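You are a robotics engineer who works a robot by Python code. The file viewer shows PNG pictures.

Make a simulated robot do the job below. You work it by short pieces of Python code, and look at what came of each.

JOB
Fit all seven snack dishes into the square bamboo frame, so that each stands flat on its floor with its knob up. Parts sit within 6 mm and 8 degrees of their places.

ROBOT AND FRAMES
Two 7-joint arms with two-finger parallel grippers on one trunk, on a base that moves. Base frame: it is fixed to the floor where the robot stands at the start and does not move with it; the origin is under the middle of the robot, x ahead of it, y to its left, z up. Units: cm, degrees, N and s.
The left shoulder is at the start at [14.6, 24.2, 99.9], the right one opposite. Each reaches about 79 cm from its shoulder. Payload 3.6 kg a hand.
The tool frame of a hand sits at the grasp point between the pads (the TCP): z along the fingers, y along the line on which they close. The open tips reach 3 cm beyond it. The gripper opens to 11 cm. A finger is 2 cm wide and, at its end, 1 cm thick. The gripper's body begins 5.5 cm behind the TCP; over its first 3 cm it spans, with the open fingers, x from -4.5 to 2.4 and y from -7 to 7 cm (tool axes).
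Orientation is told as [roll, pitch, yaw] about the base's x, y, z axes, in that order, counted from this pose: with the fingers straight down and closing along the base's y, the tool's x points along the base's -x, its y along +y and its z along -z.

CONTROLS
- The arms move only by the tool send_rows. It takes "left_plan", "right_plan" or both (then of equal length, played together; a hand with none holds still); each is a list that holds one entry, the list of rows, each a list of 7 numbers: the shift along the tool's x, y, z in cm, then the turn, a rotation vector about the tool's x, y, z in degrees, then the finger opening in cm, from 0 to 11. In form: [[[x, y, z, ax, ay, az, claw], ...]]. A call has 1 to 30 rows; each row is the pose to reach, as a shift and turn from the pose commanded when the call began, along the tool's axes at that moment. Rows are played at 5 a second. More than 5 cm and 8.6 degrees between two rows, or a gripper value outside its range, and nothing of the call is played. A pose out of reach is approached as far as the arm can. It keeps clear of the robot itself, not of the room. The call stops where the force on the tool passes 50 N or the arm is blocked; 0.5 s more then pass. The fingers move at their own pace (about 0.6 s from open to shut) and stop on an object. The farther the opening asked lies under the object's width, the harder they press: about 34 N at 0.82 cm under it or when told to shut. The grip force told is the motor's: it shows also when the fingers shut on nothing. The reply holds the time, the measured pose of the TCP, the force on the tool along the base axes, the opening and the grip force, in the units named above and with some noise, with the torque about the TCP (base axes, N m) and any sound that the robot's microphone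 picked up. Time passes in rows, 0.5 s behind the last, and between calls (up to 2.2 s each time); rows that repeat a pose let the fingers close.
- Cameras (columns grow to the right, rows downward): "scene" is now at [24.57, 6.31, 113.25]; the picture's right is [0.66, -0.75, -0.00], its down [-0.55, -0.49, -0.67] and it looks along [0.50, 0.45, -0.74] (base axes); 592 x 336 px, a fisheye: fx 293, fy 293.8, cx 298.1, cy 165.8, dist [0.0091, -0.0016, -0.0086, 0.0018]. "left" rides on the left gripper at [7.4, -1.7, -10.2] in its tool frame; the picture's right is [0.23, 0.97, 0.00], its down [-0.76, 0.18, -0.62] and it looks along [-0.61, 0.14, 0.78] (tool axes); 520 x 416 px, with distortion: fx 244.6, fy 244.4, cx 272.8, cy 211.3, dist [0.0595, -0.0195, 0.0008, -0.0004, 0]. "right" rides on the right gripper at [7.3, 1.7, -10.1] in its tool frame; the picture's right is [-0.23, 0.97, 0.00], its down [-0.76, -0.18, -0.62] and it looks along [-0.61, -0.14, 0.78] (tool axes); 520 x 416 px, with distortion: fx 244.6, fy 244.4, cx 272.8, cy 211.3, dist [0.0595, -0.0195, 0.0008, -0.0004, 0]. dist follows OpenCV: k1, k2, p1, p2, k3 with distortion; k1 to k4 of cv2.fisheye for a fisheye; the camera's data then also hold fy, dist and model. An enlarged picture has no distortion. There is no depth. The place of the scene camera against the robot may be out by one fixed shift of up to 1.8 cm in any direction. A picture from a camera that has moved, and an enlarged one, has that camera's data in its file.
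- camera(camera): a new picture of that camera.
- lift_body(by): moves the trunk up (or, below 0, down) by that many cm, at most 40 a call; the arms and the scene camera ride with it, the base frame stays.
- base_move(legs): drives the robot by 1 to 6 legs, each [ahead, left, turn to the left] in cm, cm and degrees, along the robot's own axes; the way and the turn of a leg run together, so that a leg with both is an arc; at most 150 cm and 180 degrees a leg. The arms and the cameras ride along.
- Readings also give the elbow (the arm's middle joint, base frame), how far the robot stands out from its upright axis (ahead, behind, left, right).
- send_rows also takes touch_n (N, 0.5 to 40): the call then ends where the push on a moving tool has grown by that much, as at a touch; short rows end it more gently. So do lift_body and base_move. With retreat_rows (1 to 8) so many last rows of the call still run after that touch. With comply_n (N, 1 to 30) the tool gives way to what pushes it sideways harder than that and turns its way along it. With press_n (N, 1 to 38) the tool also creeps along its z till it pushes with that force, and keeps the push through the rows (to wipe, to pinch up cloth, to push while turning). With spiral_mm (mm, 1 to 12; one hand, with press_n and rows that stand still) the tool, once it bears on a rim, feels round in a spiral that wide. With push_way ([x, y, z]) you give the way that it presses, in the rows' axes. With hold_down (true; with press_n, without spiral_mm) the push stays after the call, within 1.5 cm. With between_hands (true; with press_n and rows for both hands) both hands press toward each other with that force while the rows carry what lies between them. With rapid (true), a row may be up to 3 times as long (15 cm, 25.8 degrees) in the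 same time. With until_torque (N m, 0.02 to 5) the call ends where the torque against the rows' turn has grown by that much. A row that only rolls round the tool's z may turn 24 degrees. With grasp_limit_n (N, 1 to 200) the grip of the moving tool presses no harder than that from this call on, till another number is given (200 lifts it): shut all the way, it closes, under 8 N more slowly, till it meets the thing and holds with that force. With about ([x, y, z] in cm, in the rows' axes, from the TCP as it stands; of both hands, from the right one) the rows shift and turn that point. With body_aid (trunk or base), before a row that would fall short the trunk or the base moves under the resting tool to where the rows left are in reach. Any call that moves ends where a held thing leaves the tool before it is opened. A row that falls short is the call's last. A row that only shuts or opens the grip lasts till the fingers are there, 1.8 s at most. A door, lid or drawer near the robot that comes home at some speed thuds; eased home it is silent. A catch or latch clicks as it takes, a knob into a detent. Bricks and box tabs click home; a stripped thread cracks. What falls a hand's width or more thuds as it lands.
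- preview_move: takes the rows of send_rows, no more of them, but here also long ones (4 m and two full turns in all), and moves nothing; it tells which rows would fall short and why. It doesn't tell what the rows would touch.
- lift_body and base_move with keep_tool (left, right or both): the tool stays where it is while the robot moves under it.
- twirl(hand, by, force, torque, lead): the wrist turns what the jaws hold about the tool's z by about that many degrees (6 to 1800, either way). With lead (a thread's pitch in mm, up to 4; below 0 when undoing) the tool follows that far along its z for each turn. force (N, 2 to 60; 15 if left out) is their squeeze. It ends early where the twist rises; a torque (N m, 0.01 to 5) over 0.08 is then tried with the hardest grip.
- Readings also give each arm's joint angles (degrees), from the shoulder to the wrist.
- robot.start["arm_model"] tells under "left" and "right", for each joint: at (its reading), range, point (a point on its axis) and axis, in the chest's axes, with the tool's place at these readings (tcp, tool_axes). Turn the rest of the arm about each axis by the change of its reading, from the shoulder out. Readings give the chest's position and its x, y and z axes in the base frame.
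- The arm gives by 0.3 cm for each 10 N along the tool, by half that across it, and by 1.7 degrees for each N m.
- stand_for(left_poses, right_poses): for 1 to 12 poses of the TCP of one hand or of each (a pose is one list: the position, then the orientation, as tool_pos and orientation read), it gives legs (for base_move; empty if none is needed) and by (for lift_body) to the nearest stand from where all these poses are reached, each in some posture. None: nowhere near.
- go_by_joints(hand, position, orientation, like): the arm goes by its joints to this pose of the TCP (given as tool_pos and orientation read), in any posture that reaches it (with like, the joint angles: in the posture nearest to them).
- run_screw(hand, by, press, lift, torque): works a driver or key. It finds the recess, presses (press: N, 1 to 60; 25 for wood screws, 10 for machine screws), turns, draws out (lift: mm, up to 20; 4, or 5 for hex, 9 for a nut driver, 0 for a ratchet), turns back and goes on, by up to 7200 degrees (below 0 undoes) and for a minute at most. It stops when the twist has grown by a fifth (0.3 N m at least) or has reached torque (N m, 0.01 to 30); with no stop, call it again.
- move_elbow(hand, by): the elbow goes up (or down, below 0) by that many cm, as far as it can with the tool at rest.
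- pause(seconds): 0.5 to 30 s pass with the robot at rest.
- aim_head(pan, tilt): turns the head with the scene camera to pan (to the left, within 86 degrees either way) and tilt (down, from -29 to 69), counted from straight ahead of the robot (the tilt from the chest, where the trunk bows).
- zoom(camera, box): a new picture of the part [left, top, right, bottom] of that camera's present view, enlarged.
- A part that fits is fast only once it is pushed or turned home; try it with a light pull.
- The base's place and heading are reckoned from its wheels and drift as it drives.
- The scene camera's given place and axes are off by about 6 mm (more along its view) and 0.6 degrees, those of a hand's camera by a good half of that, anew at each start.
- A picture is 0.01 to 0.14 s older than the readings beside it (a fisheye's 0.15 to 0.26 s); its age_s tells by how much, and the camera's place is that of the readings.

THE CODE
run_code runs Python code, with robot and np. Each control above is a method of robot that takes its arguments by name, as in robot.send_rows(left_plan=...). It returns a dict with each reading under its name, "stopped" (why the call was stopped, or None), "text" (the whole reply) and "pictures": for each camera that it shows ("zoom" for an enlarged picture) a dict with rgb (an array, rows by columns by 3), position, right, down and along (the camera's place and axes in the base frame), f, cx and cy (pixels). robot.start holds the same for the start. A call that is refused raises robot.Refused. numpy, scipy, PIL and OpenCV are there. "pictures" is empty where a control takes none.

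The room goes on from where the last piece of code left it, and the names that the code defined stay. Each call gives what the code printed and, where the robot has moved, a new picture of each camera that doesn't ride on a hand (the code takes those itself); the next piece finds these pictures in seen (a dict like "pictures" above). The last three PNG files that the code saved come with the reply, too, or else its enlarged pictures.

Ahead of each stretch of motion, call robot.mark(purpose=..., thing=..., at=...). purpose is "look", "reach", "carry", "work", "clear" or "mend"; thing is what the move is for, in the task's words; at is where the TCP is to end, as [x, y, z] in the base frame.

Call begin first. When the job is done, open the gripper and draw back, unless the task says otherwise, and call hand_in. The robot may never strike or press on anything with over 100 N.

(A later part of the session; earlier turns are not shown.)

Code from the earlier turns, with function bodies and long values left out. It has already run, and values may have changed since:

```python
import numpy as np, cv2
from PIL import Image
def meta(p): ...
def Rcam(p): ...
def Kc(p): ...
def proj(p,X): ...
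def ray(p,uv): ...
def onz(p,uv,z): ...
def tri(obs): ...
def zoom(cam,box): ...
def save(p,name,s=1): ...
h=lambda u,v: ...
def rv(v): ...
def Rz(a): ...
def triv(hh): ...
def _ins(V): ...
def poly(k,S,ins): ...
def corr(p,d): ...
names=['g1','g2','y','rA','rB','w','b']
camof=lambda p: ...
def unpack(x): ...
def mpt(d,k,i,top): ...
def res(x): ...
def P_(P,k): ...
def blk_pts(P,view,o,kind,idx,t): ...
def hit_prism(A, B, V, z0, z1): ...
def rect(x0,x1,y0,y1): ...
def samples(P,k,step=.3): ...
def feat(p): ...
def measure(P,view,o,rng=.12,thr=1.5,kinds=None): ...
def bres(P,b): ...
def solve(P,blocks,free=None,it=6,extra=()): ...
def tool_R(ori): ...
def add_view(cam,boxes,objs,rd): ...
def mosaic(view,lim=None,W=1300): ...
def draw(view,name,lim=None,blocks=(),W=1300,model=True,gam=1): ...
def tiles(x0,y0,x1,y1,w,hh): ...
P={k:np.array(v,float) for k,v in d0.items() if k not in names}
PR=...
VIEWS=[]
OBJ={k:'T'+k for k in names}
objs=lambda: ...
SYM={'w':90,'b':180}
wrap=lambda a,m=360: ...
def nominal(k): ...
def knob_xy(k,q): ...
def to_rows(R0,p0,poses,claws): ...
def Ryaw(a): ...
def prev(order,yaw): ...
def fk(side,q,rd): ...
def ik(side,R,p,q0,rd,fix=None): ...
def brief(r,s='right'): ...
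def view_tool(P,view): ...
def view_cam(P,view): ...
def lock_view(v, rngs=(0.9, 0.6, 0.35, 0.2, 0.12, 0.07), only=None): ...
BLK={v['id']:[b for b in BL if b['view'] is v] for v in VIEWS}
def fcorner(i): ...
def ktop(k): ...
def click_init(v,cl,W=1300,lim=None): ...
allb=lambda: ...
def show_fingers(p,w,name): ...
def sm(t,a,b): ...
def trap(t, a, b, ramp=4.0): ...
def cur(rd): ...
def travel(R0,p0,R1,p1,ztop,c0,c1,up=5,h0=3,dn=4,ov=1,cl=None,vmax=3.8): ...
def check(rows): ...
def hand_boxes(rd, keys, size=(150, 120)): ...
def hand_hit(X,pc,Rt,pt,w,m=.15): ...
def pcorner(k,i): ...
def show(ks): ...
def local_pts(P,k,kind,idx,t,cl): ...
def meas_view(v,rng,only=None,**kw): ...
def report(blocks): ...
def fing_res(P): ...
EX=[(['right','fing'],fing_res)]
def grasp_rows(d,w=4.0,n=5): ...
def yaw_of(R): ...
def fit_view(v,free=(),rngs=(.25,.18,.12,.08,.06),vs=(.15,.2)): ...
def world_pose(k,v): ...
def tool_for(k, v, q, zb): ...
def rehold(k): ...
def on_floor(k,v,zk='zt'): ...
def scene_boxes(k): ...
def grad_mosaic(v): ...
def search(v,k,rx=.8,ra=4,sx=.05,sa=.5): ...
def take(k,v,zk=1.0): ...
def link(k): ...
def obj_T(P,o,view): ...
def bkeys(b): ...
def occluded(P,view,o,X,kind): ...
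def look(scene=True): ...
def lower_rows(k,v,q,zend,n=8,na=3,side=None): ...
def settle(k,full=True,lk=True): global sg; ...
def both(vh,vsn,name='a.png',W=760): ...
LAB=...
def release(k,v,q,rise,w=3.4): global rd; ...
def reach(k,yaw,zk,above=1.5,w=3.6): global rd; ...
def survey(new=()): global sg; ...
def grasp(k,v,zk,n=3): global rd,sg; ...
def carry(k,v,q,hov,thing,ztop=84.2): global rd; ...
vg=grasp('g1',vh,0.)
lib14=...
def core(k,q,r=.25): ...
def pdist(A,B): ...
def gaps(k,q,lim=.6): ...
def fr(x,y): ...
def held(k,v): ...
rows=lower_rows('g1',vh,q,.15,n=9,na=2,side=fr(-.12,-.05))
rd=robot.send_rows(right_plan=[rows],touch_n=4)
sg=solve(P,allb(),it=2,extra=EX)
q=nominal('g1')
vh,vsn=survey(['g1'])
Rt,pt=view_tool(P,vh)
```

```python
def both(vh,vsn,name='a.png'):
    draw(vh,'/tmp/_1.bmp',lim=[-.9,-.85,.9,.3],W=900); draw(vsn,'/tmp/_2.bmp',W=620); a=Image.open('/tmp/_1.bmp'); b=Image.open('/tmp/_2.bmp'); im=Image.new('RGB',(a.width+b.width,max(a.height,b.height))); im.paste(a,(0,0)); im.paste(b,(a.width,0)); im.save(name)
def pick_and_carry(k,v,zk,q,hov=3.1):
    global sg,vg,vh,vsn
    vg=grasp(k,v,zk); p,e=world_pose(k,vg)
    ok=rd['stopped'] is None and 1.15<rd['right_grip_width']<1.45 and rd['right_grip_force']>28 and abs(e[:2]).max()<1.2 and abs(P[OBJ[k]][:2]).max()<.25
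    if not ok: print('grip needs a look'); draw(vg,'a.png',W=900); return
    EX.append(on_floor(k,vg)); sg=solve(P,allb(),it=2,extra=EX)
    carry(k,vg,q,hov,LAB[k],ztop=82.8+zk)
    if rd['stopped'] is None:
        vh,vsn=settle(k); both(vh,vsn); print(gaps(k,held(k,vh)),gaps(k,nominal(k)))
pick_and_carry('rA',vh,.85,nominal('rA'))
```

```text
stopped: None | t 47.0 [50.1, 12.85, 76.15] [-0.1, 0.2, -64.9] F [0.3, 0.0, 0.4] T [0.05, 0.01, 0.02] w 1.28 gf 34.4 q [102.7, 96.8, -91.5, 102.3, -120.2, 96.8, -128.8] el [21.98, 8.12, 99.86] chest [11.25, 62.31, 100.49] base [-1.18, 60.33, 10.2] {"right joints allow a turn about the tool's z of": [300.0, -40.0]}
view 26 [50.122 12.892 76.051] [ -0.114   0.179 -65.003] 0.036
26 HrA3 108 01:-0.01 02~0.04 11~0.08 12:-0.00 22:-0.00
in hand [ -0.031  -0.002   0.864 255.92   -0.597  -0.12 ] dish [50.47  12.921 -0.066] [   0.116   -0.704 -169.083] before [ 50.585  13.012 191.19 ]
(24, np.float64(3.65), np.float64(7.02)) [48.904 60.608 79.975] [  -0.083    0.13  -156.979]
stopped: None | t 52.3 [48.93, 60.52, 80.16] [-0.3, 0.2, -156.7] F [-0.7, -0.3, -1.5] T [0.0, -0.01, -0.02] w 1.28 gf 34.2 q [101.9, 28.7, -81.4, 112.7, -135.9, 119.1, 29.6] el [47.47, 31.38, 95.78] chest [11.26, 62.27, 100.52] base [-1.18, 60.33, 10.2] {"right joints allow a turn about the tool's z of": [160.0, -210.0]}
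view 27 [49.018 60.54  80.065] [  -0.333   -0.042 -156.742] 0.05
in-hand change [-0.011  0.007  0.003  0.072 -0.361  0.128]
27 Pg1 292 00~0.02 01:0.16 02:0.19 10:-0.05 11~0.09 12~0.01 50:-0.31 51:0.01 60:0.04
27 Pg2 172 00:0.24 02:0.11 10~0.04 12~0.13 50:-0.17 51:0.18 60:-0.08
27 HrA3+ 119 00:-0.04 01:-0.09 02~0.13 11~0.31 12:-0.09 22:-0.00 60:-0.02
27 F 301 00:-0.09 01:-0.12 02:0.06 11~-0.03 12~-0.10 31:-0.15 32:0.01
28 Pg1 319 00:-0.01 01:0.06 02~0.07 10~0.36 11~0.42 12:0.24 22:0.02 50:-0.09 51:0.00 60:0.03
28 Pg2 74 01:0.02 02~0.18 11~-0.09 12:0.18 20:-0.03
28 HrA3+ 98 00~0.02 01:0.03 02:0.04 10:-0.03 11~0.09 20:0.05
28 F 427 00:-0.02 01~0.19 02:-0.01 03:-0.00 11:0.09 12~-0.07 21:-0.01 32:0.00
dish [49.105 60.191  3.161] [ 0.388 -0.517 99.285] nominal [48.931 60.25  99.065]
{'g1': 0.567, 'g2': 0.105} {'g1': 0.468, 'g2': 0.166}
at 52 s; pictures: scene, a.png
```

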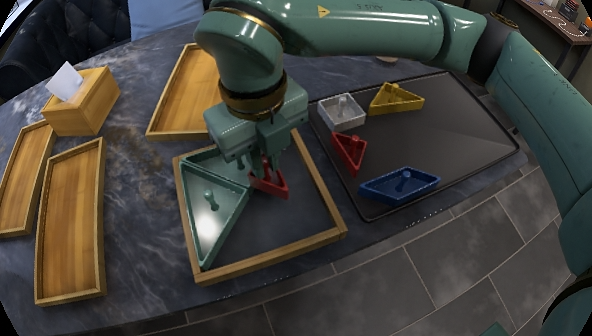

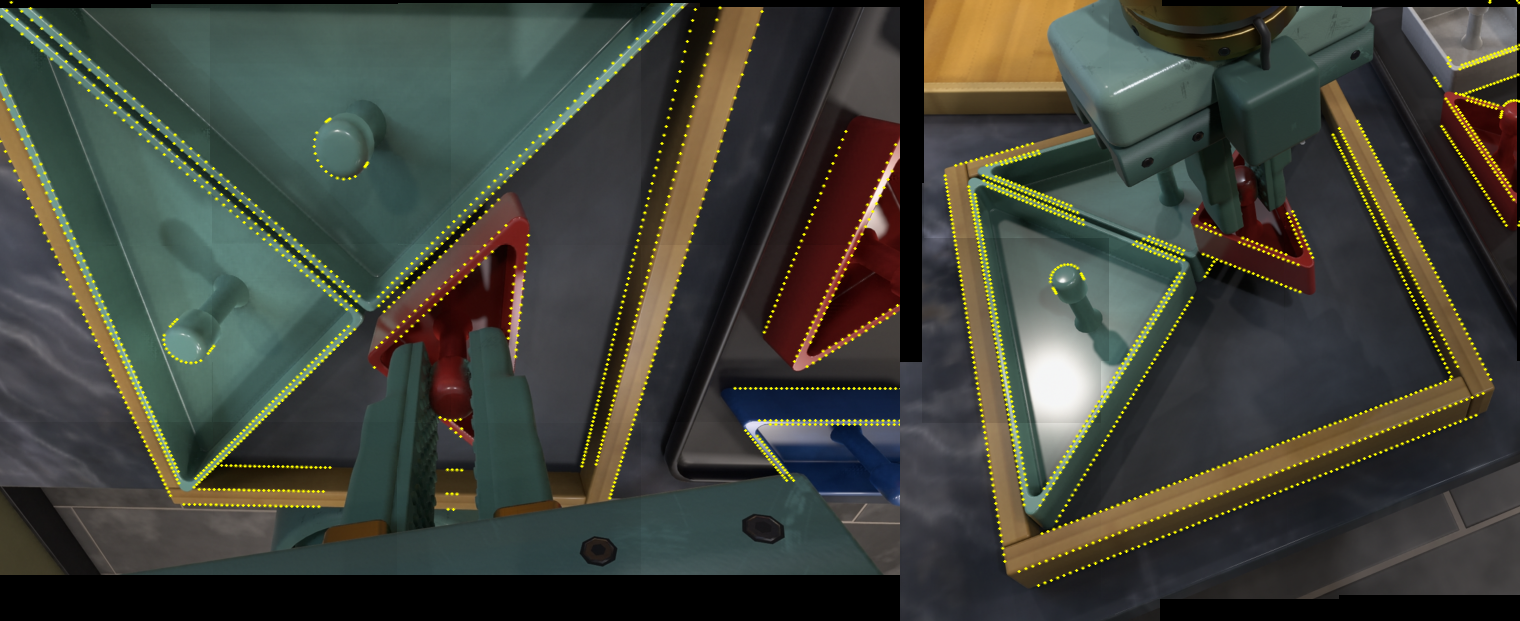

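```python
def ensure_link(k):
    global sg
    if OBJ[k] in PR: link(k); sg=solve(P,allb(),it=2,extra=EX)
def lower(k,q,side=None,n=9,na=3):
    global rd,vh,vsn
    rows=lower_rows(k,vh,q,.15,n=n,na=na,side=side)
    rd=robot.send_rows(right_plan=[rows],touch_n=4); brief(rd); rehold(k)
    vh,vsn=settle(k); both(vh,vsn); print(gaps(k,held(k,vh)))
ensure_link('rA'); print(world_pose('rA',vh)); show(['right','v27','dg_rA'])
q=nominal('rA'); q[:2]+=fr(.02,.02)
lower('rA',q,side=fr(-.05,-.05))
```

```text
(array([49.106, 60.184, 74.32 ]), array([ 0.399, -0.291, 99.25 ]))
right [-0.019 -0.334 -0.774  0.06  -0.171 -0.121] [0.014 0.032 0.041 0.035 0.041 0.036]
v27 [ 0.068 -0.013 -0.006 -0.066  0.183 -0.056] [0.04  0.028 0.019 0.042 0.047 0.037]
dg_rA [-0.012] [0.004]
shift [-0.202  0.114 -3.012] turn [-0.223 -0.44  -0.185]
stopped: None | t 54.5 [48.63, 60.83, 77.07] [0.0, 0.4, -157.2] F [0.9, -0.2, -1.3] T [0.0, -0.02, 0.0] w 1.28 gf 34.0 q [98.6, 28.4, -83.3, 112.6, -138.8, 116.2, 31.7] el [47.44, 31.66, 94.42] chest [11.26, 62.27, 100.51] base [-1.18, 60.33, 10.2] {"right joints allow a turn about the tool's z of": [160.0, -220.0]}
view 29 [48.874 60.867 77.135] [  -0.011    0.355 -157.227] 0.042
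in-hand change [ 0.067  0.023 -0.108  0.357  0.14   0.148]
29 Pg1 281 00~-0.04 01:0.13 02:0.17 10:0.02 11~0.08 12~-0.01 50:-0.09 51:0.01 60:0.07
29 Pg2 148 00:0.16 02:0.03 10~-0.08 12~0.07 50:-0.19 51:0.06 60:-0.14
29 HrA3++ 88 01:-0.28 02~0.05 11~0.11 12:-0.30 60:-0.07
29 F 253 00:-0.07 01:-0.04 02:0.08 11~0.02 12~-0.14 31:-0.17 32:0.01
30 Pg1 289 00:-0.02 01:0.05 02~0.03 10~-0.22 11~0.44 12:0.22 22:-0.03 50:-0.06 51:-0.02 60:0.01
30 Pg2 38 01:0.00 02~0.19 11~-0.10 12:-0.08
30 HrA3++ 82 00~-0.11 01:-0.04 10:-0.03 11~0.36 20:-0.01
30 F 395 00:-0.01 01~0.16 02:-0.03 03:-0.01 11:0.11 12~-0.06 21:0.00 32:-0.01
dish [49.044 60.383  0.256] [-0.204 -0.045 99.127] nominal [48.93  60.258 99.059]
{'g1': 0.383, 'g2': 0.001}
at 55 s; pictures: scene, a.png
```

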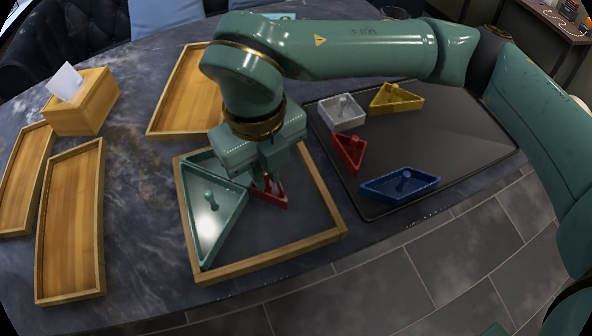

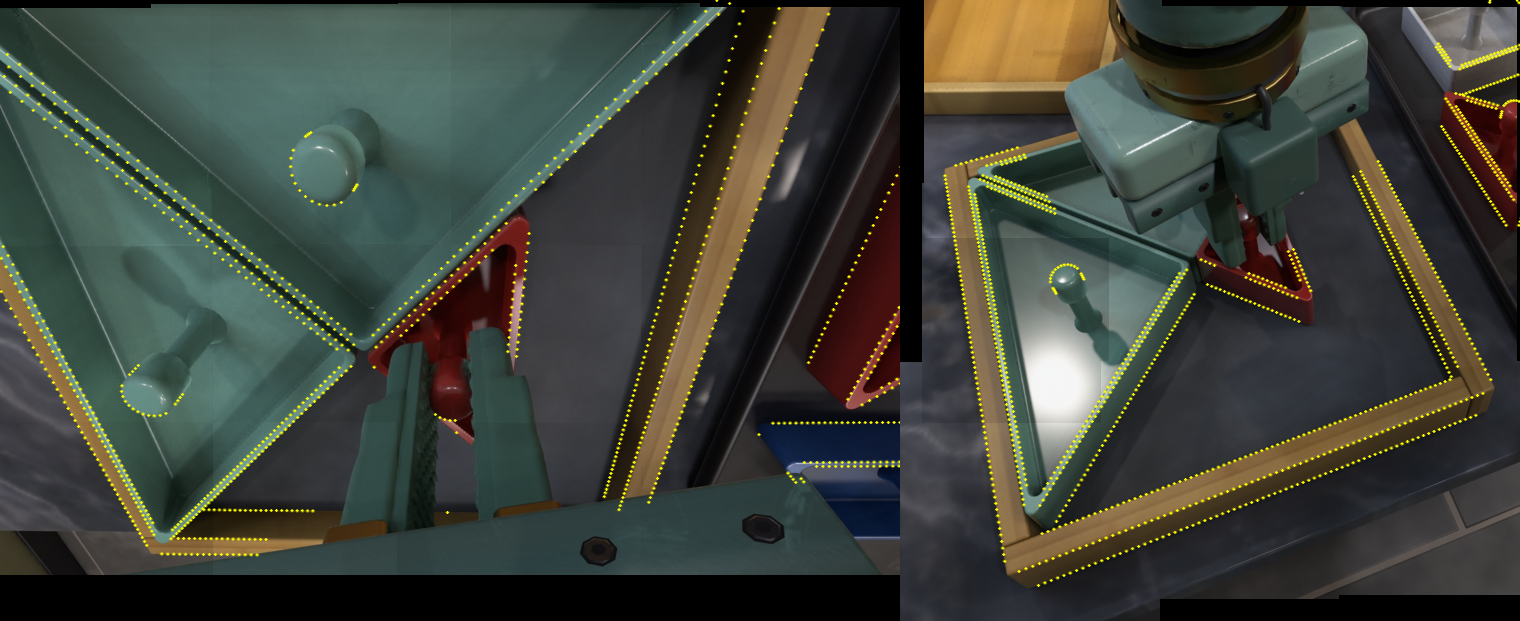

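```python
P[OBJ['rA']]=P[OBJ['rA'][:-1]].copy(); link('rA')
for _ in range(2):
    for v in(vh,vsn): BLK[v['id']]=meas_view(v,.07)
    sg=solve(P,allb(),it=2,extra=EX)
report([b for b in BLK[vh['id']]+BLK[vsn['id']] if b['o'][0] in('rA','g2')]); print(world_pose('rA',vh),P['zf'],nominal('rA'),gaps('rA',held('rA',vh)))
draw(vh,'/tmp/_1.bmp',lim=[-.3,-.5,.3,.1],W=700,gam=.7); draw(VIEWS[27],'/tmp/_2.bmp',lim=[-.3,-.5,.3,.1],W=700,gam=.7)
save(np.hstack([np.array(Image.open('/tmp/_1.bmp')),np.array(Image.open('/tmp/_2.bmp'))]),'a.png')
```

```text
29 Pg2 169 00:0.12 02:0.04 10~-0.08 12~0.08 50:-0.19 51:0.06 60:-0.12
29 HrA3++ 87 00:-0.09 01:-0.10 02~0.02 11~0.25 12:-0.12 60:-0.03
30 Pg2 38 01:0.01 02~0.18 11~-0.09 12:-0.09
30 HrA3++ 64 01:-0.08 10:0.54 11~0.77 20:-0.48
(array([48.961, 60.396, 71.316]), array([-0.176, -0.089, 98.776])) [71.172] [48.93  60.271 99.059] {'g1': 0.361, 'g2': 0.037}
at 55 s; pictures: a.png
```

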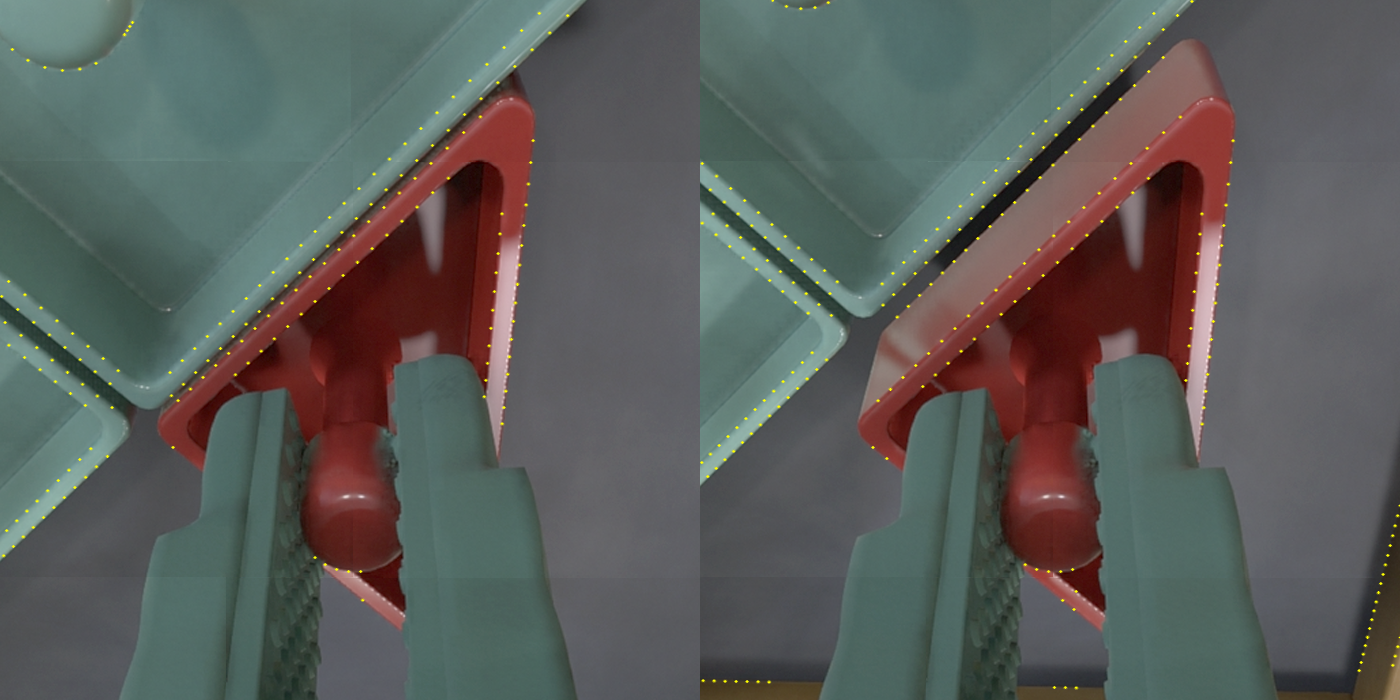

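```python
BLK[vsn['id']]=[b for b in BLK[vsn['id']] if b['o'][0]!='rA']; sg=solve(P,allb(),it=2,extra=EX)
q=nominal('rA'); q[:2]+=fr(.01,.035)
release('rA',vh,q,3.7,w=3.6)
if rd['stopped'] is None:
    reach('b',-157,.85)
vh,vsn=survey(['rA']); both(vh,vsn); Rt,pt=view_tool(P,vh); print('knob in tool',Rt.T@(ktop('b')-pt),yaw_of(Rt))
```

```text
shift [-0.013 -0.076 -0.201] turn [-0.139  0.086  0.251]
stopped: None | t 56.7 [48.76, 60.75, 80.53] [0.3, 0.4, -156.7] F [0.1, 0.4, -0.2] T [-0.01, -0.01, -0.04] w 3.58 gf 0.0 q [103.1, 28.3, -81.9, 113.0, -135.5, 119.7, 30.1] el [47.42, 32.05, 96.63] chest [11.26, 62.27, 100.51] base [-1.18, 60.33, 10.2] {"right joints allow a turn about the tool's z of": [160.0, -210.0]}
(12, np.float64(3.54), np.float64(0.1))
stopped: None | t 59.6 [44.72, 39.33, 77.72] [-0.1, 0.0, -157.2] F [0.2, -0.5, -0.3] T [-0.02, 0.02, -0.02] w 3.58 gf 0.1 q [94.4, 72.8, -78.9, 137.1, -132.1, 109.8, 15.7] el [33.94, 12.35, 96.84] chest [11.26, 62.35, 100.4] base [-1.18, 60.33, 10.2] {"right joints allow a turn about the tool's z of": [180.0, -190.0]}
view 31 [44.791 39.44  77.531] [  -0.13     0.023 -157.276] 0.046
31 TrB 63 01:0.00 02~-0.04 11~0.05 12:0.06 22:-0.03
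31 Tb 205 00:0.08 01:-0.18 02~-0.40 03~-0.07 10~-0.11 11~0.28 12:-0.26 13:0.05 22:0.02 23:0.01 50:0.08 51:-0.01 60:0.05
31 F 174 01:0.05 02~-0.30 11~0.09 12:0.06 22:0.04 31:-0.06
32 Pg1 339 00:-0.02 01:0.04 02~0.05 10~0.31 11~0.39 12:0.22 22:-0.00 50:-0.07 51:-0.01 60:0.03
32 Pg2 315 00~0.15 01:0.00 02~0.11 10:-0.06 11~-0.10 12:0.17 20:-0.02 50:0.08 51:-0.09 60:0.04
32 PrA 152 00~-0.31 01:-0.25 02:-0.00 10:0.11 11~0.19 12~0.04 20:0.06 50:-0.07 51:-0.03 60:0.07
32 F 511 00:-0.02 01~-0.45 02:-0.03 03:-0.01 11:0.13 12~-0.11 21:0.00 32:-0.00
g1 off (frame axes) [-0.029  0.017] 0.06
g2 off (frame axes) [ 0.002 -0.01 ] 0.08
rA off (frame axes) [-0.106  0.146] 0.0
knob in tool [ 0.062 -0.141  2.397] [  -0.146   -0.087 -157.189]
at 60 s; pictures: scene, a.png
```

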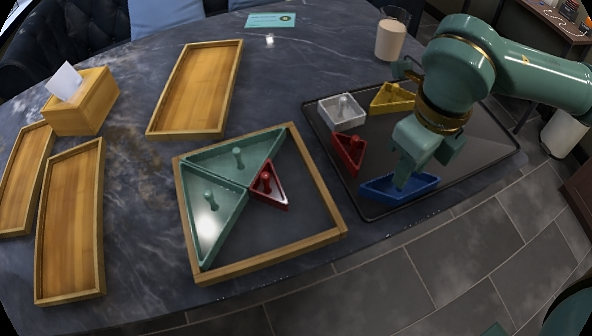

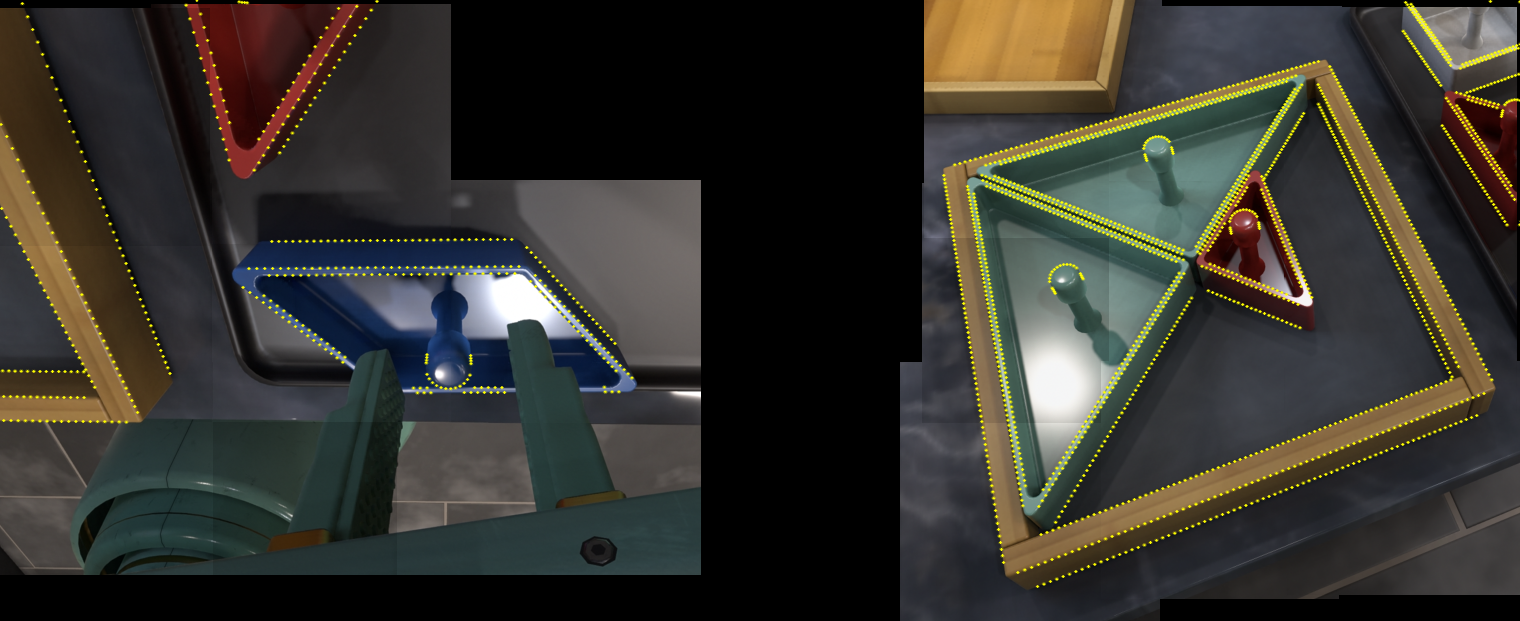

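```python
pick_and_carry('b',vh,.85,np.r_[nominal('b')[:2],P['Tb'][2]+wrap(nominal('b')[2]-P['Tb'][2],180)])
def offs():
    for k in names:
        if OBJ[k][0]=='P': d=P[OBJ[k]][:3]-nominal(k); print(k,'off (frame axes)',Rz(-P[OBJ['F']][2])[:2,:2]@d[:2],round(wrap(d[2],SYM.get(k,360)),2),gaps(k,P[OBJ[k]],.4))
offs()
```

```text
stopped: None | t 61.1 [44.71, 39.55, 76.08] [-0.2, -0.1, -157.2] F [0.7, 0.5, 0.1] T [0.0, 0.01, 0.04] w 1.29 gf 34.0 q [92.0, 72.2, -80.0, 136.7, -133.8, 107.5, 17.1] el [34.15, 12.87, 95.9] chest [11.26, 62.36, 100.4] base [-1.18, 60.33, 10.2] {"right joints allow a turn about the tool's z of": [180.0, -190.0]}
view 33 [44.927 39.525 76.007] [  -0.088   -0.032 -157.167] 0.028
33 TrB 63 01:0.00 02~-0.05 11~0.05 12:0.07 22:-0.04
33 Hb4 279 00:0.07 01:-0.04 02~-0.15 03~-0.03 10~0.00 11~0.37 12:-0.02 13:-0.09 22:0.05 23:-0.01 60:-0.09
33 F 153 01:0.05 02~-0.27 11~-0.02 12:0.07 22:0.04 31:-0.05
in hand [  0.001  -0.072   0.865 257.619   0.742   0.505] dish [44.822 39.624 -0.061] [ -0.504   0.431 100.434] before [ 44.83   39.575 100.261]
(23, np.float64(1.68), np.float64(7.34)) [52.092 56.546 80.032] [ -0.2    -0.153 -68.407]
stopped: None | t 66.0 [52.04, 56.45, 80.06] [0.2, -0.7, -68.5] F [0.0, 1.2, -0.3] T [-0.01, 0.01, 0.02] w 1.29 gf 34.3 q [110.2, 35.5, -90.4, 111.3, -126.4, 109.4, -60.8] el [47.15, 28.13, 99.4] chest [11.28, 62.37, 100.4] base [-1.18, 60.33, 10.2] {"right joints allow a turn about the tool's z of": [260.0, -120.0]}
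view 34 [52.056 56.585 80.165] [  0.153  -0.776 -68.453] 0.026
in-hand change [-0.081  0.087 -0.06  -0.066  0.209 -0.176]
34 Pg1 15 00~0.18 02:0.08 20:0.06
34 Pg2 173 00:0.08 01:-0.02 02:0.07 10~0.21 11~0.11 12~-0.25 50:0.02 51:0.08 60:0.08
34 PrA 136 00:-0.18 01:0.10 02~-0.07 10~0.24 11~0.02 12:0.02 50:-0.03 51:0.01 60:0.07
34 Hb4+ 247 00:0.07 01:0.08 02~0.22 03~0.12 10~0.14 11~-0.44 12:-0.35 13:0.48 22:-0.01 23:0.06 60:-0.32
34 F 203 01:0.05 02:0.03 03:0.12 11~-0.19 12~-0.16 31:-0.04 32:-0.00
35 Pg1 339 00:-0.04 01:0.02 02~0.07 10~0.30 11~0.36 12:0.23 22:-0.00 50:-0.04 51:0.01 60:-0.01
35 Pg2 253 00~0.01 01:0.00 02~0.16 10:0.03 11~-0.08 12:0.21 50:0.05 51:-0.06 60:0.05
35 PrA 152 00~-0.11 01:0.05 02:-0.01 10:-0.04 11~-0.20 12~0.05 20:0.09 50:0.02 51:0.09 60:0.03
35 Hb4+ 230 00~-0.13 02:0.06 03~0.04 10:-0.35 11~0.17 12~-0.09 13:-0.04 20:-0.03 23:-0.06 50:-0.16
35 F 424 00:-0.04 01~-0.41 02:-0.05 03:-0.01 11:0.16 12~-0.06 21:0.01 32:-0.03
dish [52.216 56.544  3.159] [   0.719    0.577 -171.133] nominal [ 52.056  56.542 189.058]
{'+x': 0.447, '-y': 0.073, 'g2': 0.08, 'rA': 0.317} {'+x': 0.599, '-y': 0.119, 'g2': 0.175, 'rA': 0.316}
g1 off (frame axes) [-0.03   0.015] 0.06 {'+y': 0.094, 'g2': 0.216, 'rA': 0.339}
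g2 off (frame axes) [ 0.   -0.01] 0.08 {'+x': 0.106, 'g1': 0.216, 'rA': 0.145}
rA off (frame axes) [-0.108  0.14 ] 0.04 {'g1': 0.339, 'g2': 0.145}
at 66 s; pictures: scene, a.png
```

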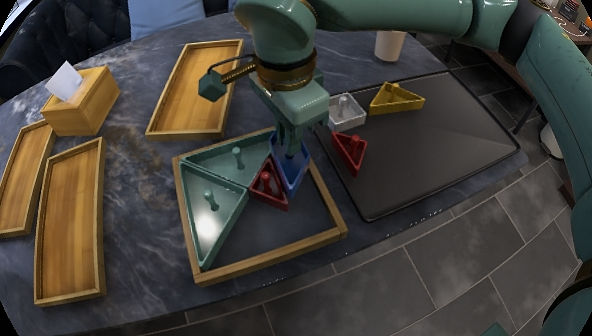

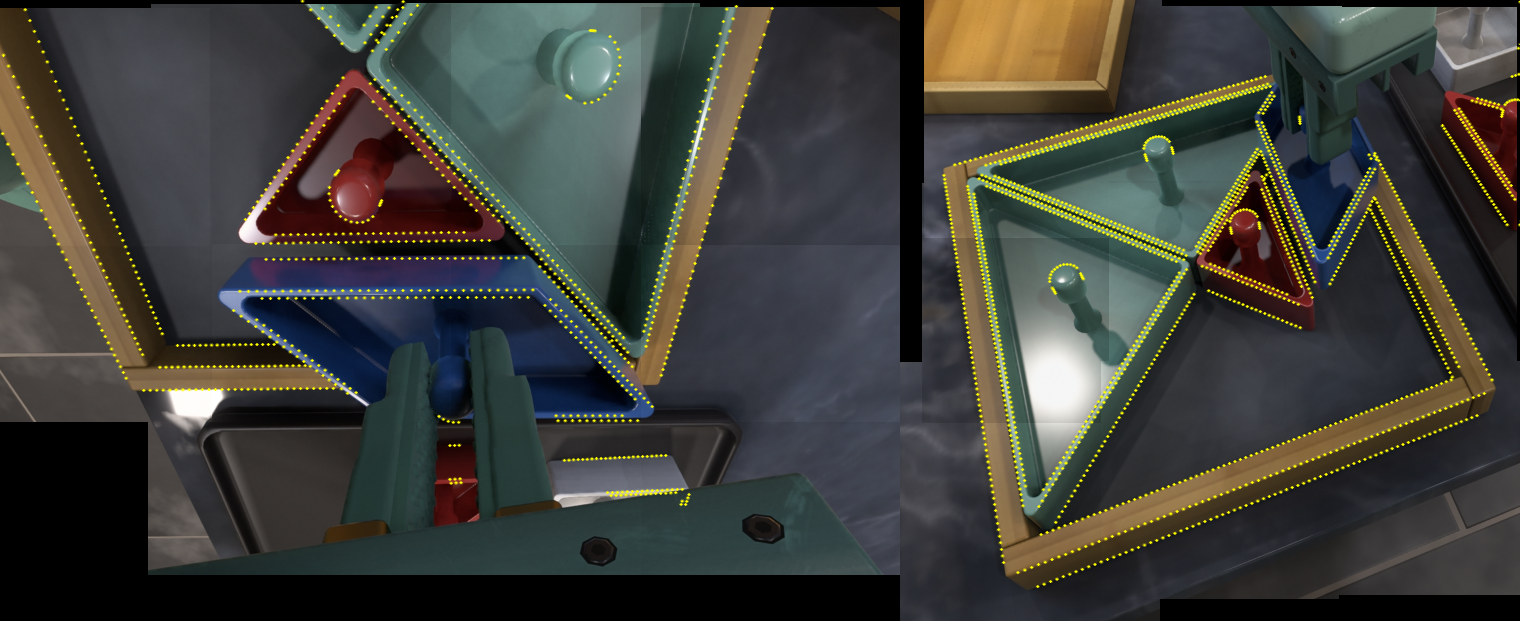

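```python
lim=[-.5,-.4,.5,.05]
draw(vg,'/tmp/_1.bmp',lim=lim,W=1300,gam=.7); draw(vh,'/tmp/_2.bmp',lim=lim,W=1300,gam=.7)
save(np.vstack([np.array(Image.open('/tmp/_1.bmp')),np.array(Image.open('/tmp/_2.bmp'))]),'a.png')
draw(vsn,'b.png',lim=[-.2,-.16,.1,.18],W=800,gam=.7)
show(['Hb4','Hb4+','v33','v34','v35','v32','dg_b'])
```

```text
Hb4 [  0.029  -0.033   0.863 257.477   0.203   0.151] [0.022 0.012 0.036 0.08  0.079 0.09 ]
Hb4+ [ -0.054   0.057   0.804 257.386   0.385  -0.017] [0.021 0.012 0.033 0.072 0.115 0.118]
v33 [-0.101  0.039  0.076  0.044  0.124  0.001] [0.028 0.024 0.022 0.064 0.075 0.045]
v34 [ 0.025  0.053 -0.124 -0.081  0.11  -0.074] [0.02  0.021 0.017 0.046 0.042 0.038]
v35 [-0.026  0.01  -0.021 -0.007 -0.032 -0.02 ] [0.03  0.031 0.027 0.042 0.047 0.038]
v32 [-0.001 -0.004 -0.007  0.    -0.001 -0.012] [0.028 0.029 0.027 0.041 0.045 0.037]
dg_b [0.012] [0.004]
at 66 s; pictures: a.png, b.png
```

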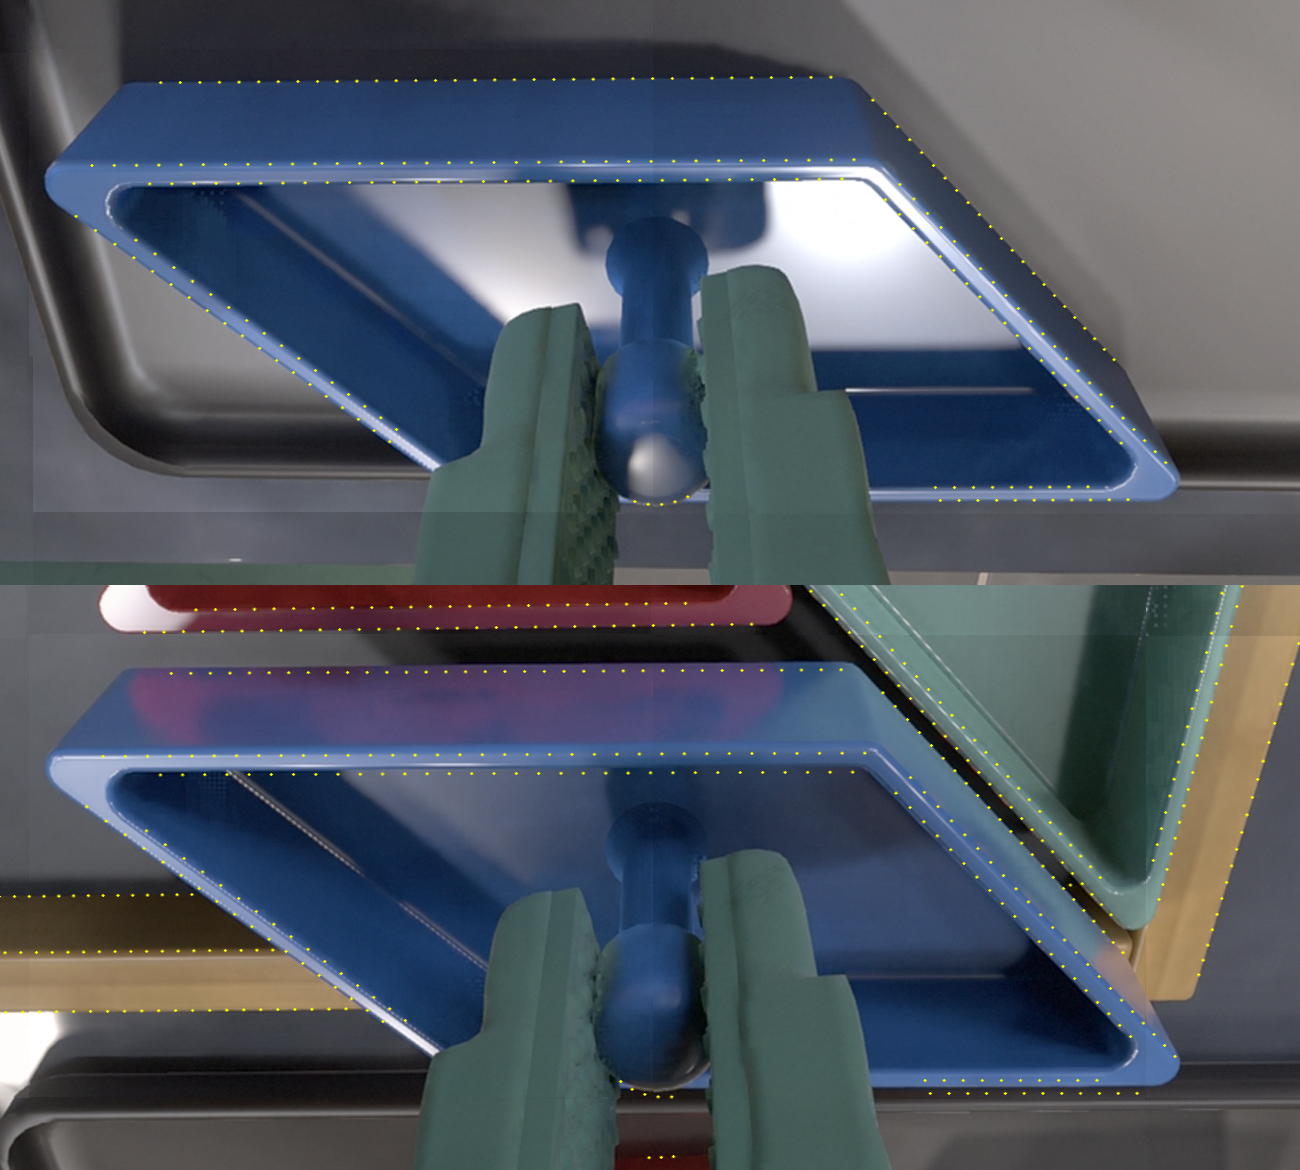

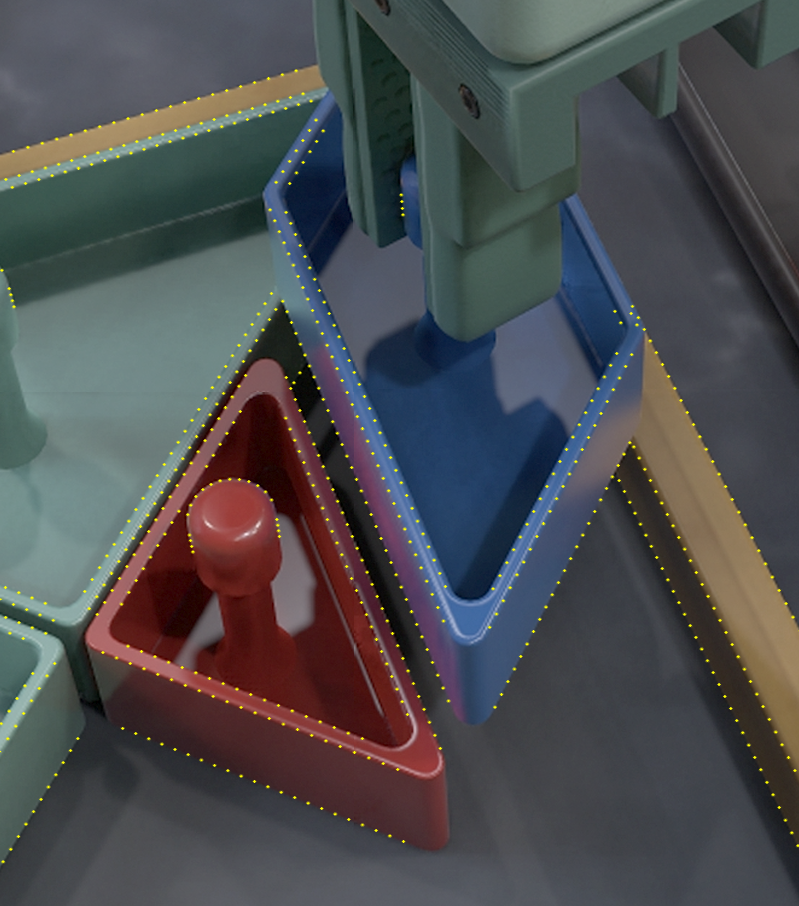

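```python
lib15=r'''
def fit_static(v,rngs=(.25,.18,.12,.08,.06),free=()):
    key='v%d'%v['id']; old=PR[key]; PR[key]=(np.zeros(6),np.array([.15]*3+[.2]*3)); st=[o[0] for o in v['objs'] if o[1][0]!='H']
    for rng in rngs:
        bl=meas_view(v,rng,only=st); solve(P,bl,free=[key]+list(free),it=10)
    PR[key]=old; BLK[v['id']]=bl
def refit(k,vh,vsn,verbose=True):
    hk=dict(vh['objs'])[k]; P[hk]=P[hk[:-1]].copy(); fit_static(vh); fit_static(vsn,(.15,.1,.06))
    bh=meas_view(vh,.19,only=[k]); 
    if verbose: print('held, hand view, wide search:'); report(bh)
    BLK[vh['id']]+=meas_view(vh,.07,only=[k]); bs=meas_view(vsn,.15,only=[k])
    if verbose: print('held, scene view, before joint fit:'); report(bs); p,e=world_pose(k,vh); print('hand camera alone',p-[0,0,P['zf'][0]],e)
    BLK[vsn['id']]+=bs
    if hk in PR: PR.pop(hk); EX.append(([hk,hk[:-1]],lambda P,n=hk,o=hk[:-1]:(P[n]-P[o])/[.005,.005,.005,.05,.05,.05]))
def settle(k):
    global sg
    vh,vsn=look(); refit(k,vh,vsn); sg=solve(P,allb(),it=3,extra=EX); report([b for b in BLK[vh['id']] if b['o'][1][0]!='T']+[b for b in BLK[vsn['id']] if b['o'][0]==k])
    p,e=world_pose(k,vh); print('dish',p-[0,0,P['zf'][0]],e,'nominal',nominal(k)); return vh,vsn
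'''
exec(lib15)
for k,i in(('g2',13),('g2',15),('g1',20),('g1',22),('rA',27),('rA',29),('b',34)): refit(k,VIEWS[i],VIEWS[i+1])
sg=solve(P,allb(),it=5,extra=EX)
report([b for i in(27,28,29,30,34,35) for b in BLK[i] if b['o'][1][0]=='H'])
print(world_pose('rA',VIEWS[29]),P['PrA']); print(world_pose('b',vh),nominal('b'),gaps('b',held('b',vh))); offs(); show(['S','a','g','db','zf','zt'])
```

```text
held, hand view, wide search:
13 Hg21++ 326 00:0.02 01:0.01 02~0.13 10~0.79 11~0.10 12:0.03 22:0.06 60:0.02
held, scene view, before joint fit:
14 Hg21++ 381 00~-0.47 01:0.63 02~-0.03 10:-0.50 11~0.42 12:-0.16 20:-0.60 22:-0.16
hand camera alone [55.128 64.664  2.597] [  -0.17     0.022 -170.915]
held, hand view, wide search:
15 Hg21+++ 324 00:-0.00 01:-0.00 02~0.12 10~0.78 11~0.12 12:0.01 22:0.08 60:0.01
held, scene view, before joint fit:
16 Hg21+++ 363 00~-0.69 01:-0.73 02~-0.97 10:-0.66 11~0.97 12:0.50 20:-0.71 22:-1.22
hand camera alone [54.973 64.617  0.073] [   0.117   -0.158 -171.062]
held, hand view, wide search:
20 Hg12+ 422 00:-0.06 01~-0.52 02:0.01 10~-0.10 11:0.10 12~0.51 21:-0.03 60:-0.19
held, scene view, before joint fit:
21 Hg12+ 251 01:-0.74 02~0.42 11~0.45 12:0.41 22:0.37
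hand camera alone [47.411 70.192  3.045] [ -0.145  -0.022 -81.02 ]
held, hand view, wide search:
22 Hg12++ 332 00:0.03 01~0.08 02:-0.01 10~-0.10 11:0.09 12~0.51 60:-0.16
held, scene view, before joint fit:
23 Hg12++ 244 01:0.49 02~-0.79 11~0.98 12:-0.83 22:-0.90
hand camera alone [47.343 70.123  0.072] [ -0.098  -0.07  -80.962]
held, hand view, wide search:
27 HrA3+ 119 00:0.04 01:-0.18 02~0.13 11~0.22 12:-0.07 22:0.11 60:-0.03
held, scene view, before joint fit:
28 HrA3+ 98 00~-0.01 01:-0.05 02:0.14 10:-0.04 11~0.02 20:0.11
hand camera alone [49.099 60.192  3.151] [ 0.313 -0.286 99.271]
held, hand view, wide search:
29 HrA3++ 89 00:-0.10 01:-0.16 02~1.20 11~0.21 12:-0.07 60:-0.02
held, scene view, before joint fit:
30 HrA3++ 87 00~-1.25 01:0.36 10:-1.23 11~0.73 20:-0.57
hand camera alone [48.95  60.386  0.137] [-0.093 -0.091 98.792]
held, hand view, wide search:
34 Hb4+ 286 00:-0.10 01:0.19 02~0.39 03~-0.58 10~0.01 11~0.08 12:-0.26 13:0.06 22:0.22 23:0.02 60:0.25
held, scene view, before joint fit:
35 Hb4+ 241 00~-0.62 01:-0.25 02:-0.48 03~-0.75 10:-0.85 11~1.00 12~0.53 13:-0.78 20:-0.56 23:-0.85 50:-0.51
hand camera alone [52.082 56.595  3.091] [   0.642    0.342 -171.046]
27 HrA3+ 119 00:-0.01 01:-0.17 02~0.11 11~0.24 12:-0.13 22:0.06 60:-0.06
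28 HrA3+ 98 00~0.08 01:-0.03 02:0.02 10:0.03 11~0.03 20:0.17
29 HrA3++ 89 00:-0.03 01:-0.22 02~0.00 11~0.17 12:-0.11 60:-0.02
30 HrA3++ 87 00~-0.82 01:0.06 10:-0.76 11~0.45 20:-0.09
34 Hb4+ 286 00:0.01 01:0.06 02~0.32 03~0.36 10~0.08 11~-0.10 12:-0.35 13:0.18 22:0.08 23:0.08 60:0.05
35 Hb4+ 241 00~-0.29 01:-0.34 02:-0.70 03~-0.60 10:-0.56 11~0.88 12~0.26 13:-0.68 20:-0.21 23:-0.83 50:-0.45
(array([48.988, 60.373, 71.384]), array([-0.095, -0.049, 98.956])) [48.812 60.387 99.081]
(array([52.122, 56.599, 74.328]), array([   0.434,    0.307, -171.178])) [ 52.067  56.538 189.044] {'+x': 0.543, '-y': 0.143, 'g2': 0.096, 'rA': 0.242}
g1 off (frame axes) [-0.03   0.013] 0.07 {'+y': 0.093, 'g2': 0.217, 'rA': 0.34}
g2 off (frame axes) [-0.001 -0.01 ] 0.08 {'+x': 0.106, 'g1': 0.217, 'rA': 0.145}
rA off (frame axes) [-0.107  0.141] 0.04 {'g1': 0.34, 'g2': 0.145}
S [20.025] [0.021]
a [20.078] [0.017]
g [0.085] [0.005]
db [0.005] [0.003]
zf [71.216] [0.077]
zt [70.359] [0.077]
at 66 s; pictures: none, as the robot has not moved
```

```python
lib16=r'''
def refit(k,vh,vsn,verbose=True):
    hk=dict(vh['objs'])[k]; P[hk]=P[hk[:-1]].copy(); fit_static(vh); fit_static(vsn,(.15,.1,.06))
    print('held, wide search (hand, scene):'); report(meas_view(vh,.19,only=[k])+meas_view(vsn,.15,only=[k]))
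    BLK[vh['id']]+=meas_view(vh,.07,only=[k])
    if hk in PR: PR.pop(hk); EX.append(([hk,hk[:-1]],lambda P,n=hk,o=hk[:-1]:(P[n]-P[o])/[.005,.005,.005,.05,.05,.05]))
def lower(k,q,side=None,n=9,na=3,zend=.04,touch=4):
    global rd,vh,vsn
    rows=lower_rows(k,vh,q,zend,n=n,na=na,side=side); rows.append(rows[-1])
    rd=robot.send_rows(right_plan=[rows],touch_n=touch); brief(rd); rehold(k)
    vh,vsn=settle(k); both(vh,vsn); print(gaps(k,held(k,vh)))
def release(k,v,rise,w=3.6,shift=None):
    global rd
    Rt,pt=view_tool(P,v); q=held(k,v); rows=[]; d=np.zeros(3)
    if shift is not None:
        d=Rt.T@np.asarray(shift); q[:2]+=shift[:2]; rows=[[*map(float,d*x),0,0,0,0] for x in(.6,1,1)]
    last=[*map(float,d),0,0,0]; rows+=[last+[w]]
    rows+=[[last[0],last[1],last[2]-rise*float(x),0,0,0,w] for x in sm(np.arange(1,5),0,4)]
    robot.mark(purpose='clear',thing=LAB[k],at=[*map(float,pt+Rt@rows[-1][:3])])
    rd=robot.send_rows(right_plan=[rows]); brief(rd); P['P'+k]=np.array(q,float); OBJ[k]='P'+k; print('meant',q)
'''
exec(lib16)
for i in BLK:
    if VIEWS[i]['cam']=='scene': BLK[i]=[b for b in BLK[i] if b['o'][1][0]!='H']
sg=solve(P,allb(),it=4,extra=EX); show(['S','a','g','db','zf','zt']); print(world_pose('b',vh))
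q=nominal('b'); q[:2]+=fr(0,.04); print(gaps('b',q))
lower('b',q,side=fr(-.1,.04))
```

```text
S [20.03] [0.022]
a [20.08] [0.017]
g [0.085] [0.005]
db [0.004] [0.003]
zf [71.213] [0.077]
zt [70.353] [0.077]
(array([52.104, 56.61 , 74.322]), array([   0.595,    0.455, -171.041]))
{'+x': 0.593, '-y': 0.154, 'g2': 0.146, 'rA': 0.276}
shift [ 0.011 -0.077 -3.069] turn [0.516 0.543 0.085]
stopped: None | t 68.2 [51.86, 56.42, 77.07] [-0.3, 0.1, -68.5] F [-1.0, 0.2, -0.9] T [0.0, 0.01, 0.01] w 1.29 gf 33.5 q [106.3, 35.7, -91.4, 110.7, -128.0, 105.9, -59.8] el [46.77, 28.09, 97.93] chest [11.27, 62.36, 100.4] base [-1.18, 60.33, 10.2] {"right joints allow a turn about the tool's z of": [250.0, -120.0]}
view 36 [51.869 56.465 77.064] [ -0.399   0.065 -68.551] 0.035
held, wide search (hand, scene):
36 Hb4++ 222 00:-0.09 01:0.04 02~0.25 03~0.25 10~0.03 11~-0.09 12:-0.34 13:0.09 51:-0.37 60:-0.02
37 Hb4++ 184 00~0.25 02:-0.14 03~0.27 10:-0.02 12~-0.18 13:-0.23 20:0.23
36 Pg1 11 00~0.14 02:-0.35
36 Pg2 174 00:0.07 01:-0.03 02:0.09 10~0.20 11~0.05 12~-0.24 50:-0.15 51:0.09 60:0.05
36 PrA 134 00:-0.20 01:0.06 02~-0.08 10~0.30 11~0.18 12:-0.03 50:-0.07 51:-0.01 60:0.03
36 F 227 01:0.02 02:0.07 03:0.03 11~0.17 12~-0.23 31:-0.09 32:0.01
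36 Hb4++ 222 00:-0.07 01:0.04 02~0.24 03~0.18 10~0.04 11~-0.07 12:-0.28 13:0.02 51:-0.20 60:-0.03
dish [51.944 56.673  0.077] [  -0.095   -0.016 -170.995] nominal [ 52.058  56.536 189.048]
{'-y': 0.263, 'g2': 0.13, 'rA': 0.159}
at 68 s; pictures: scene, a.png
```

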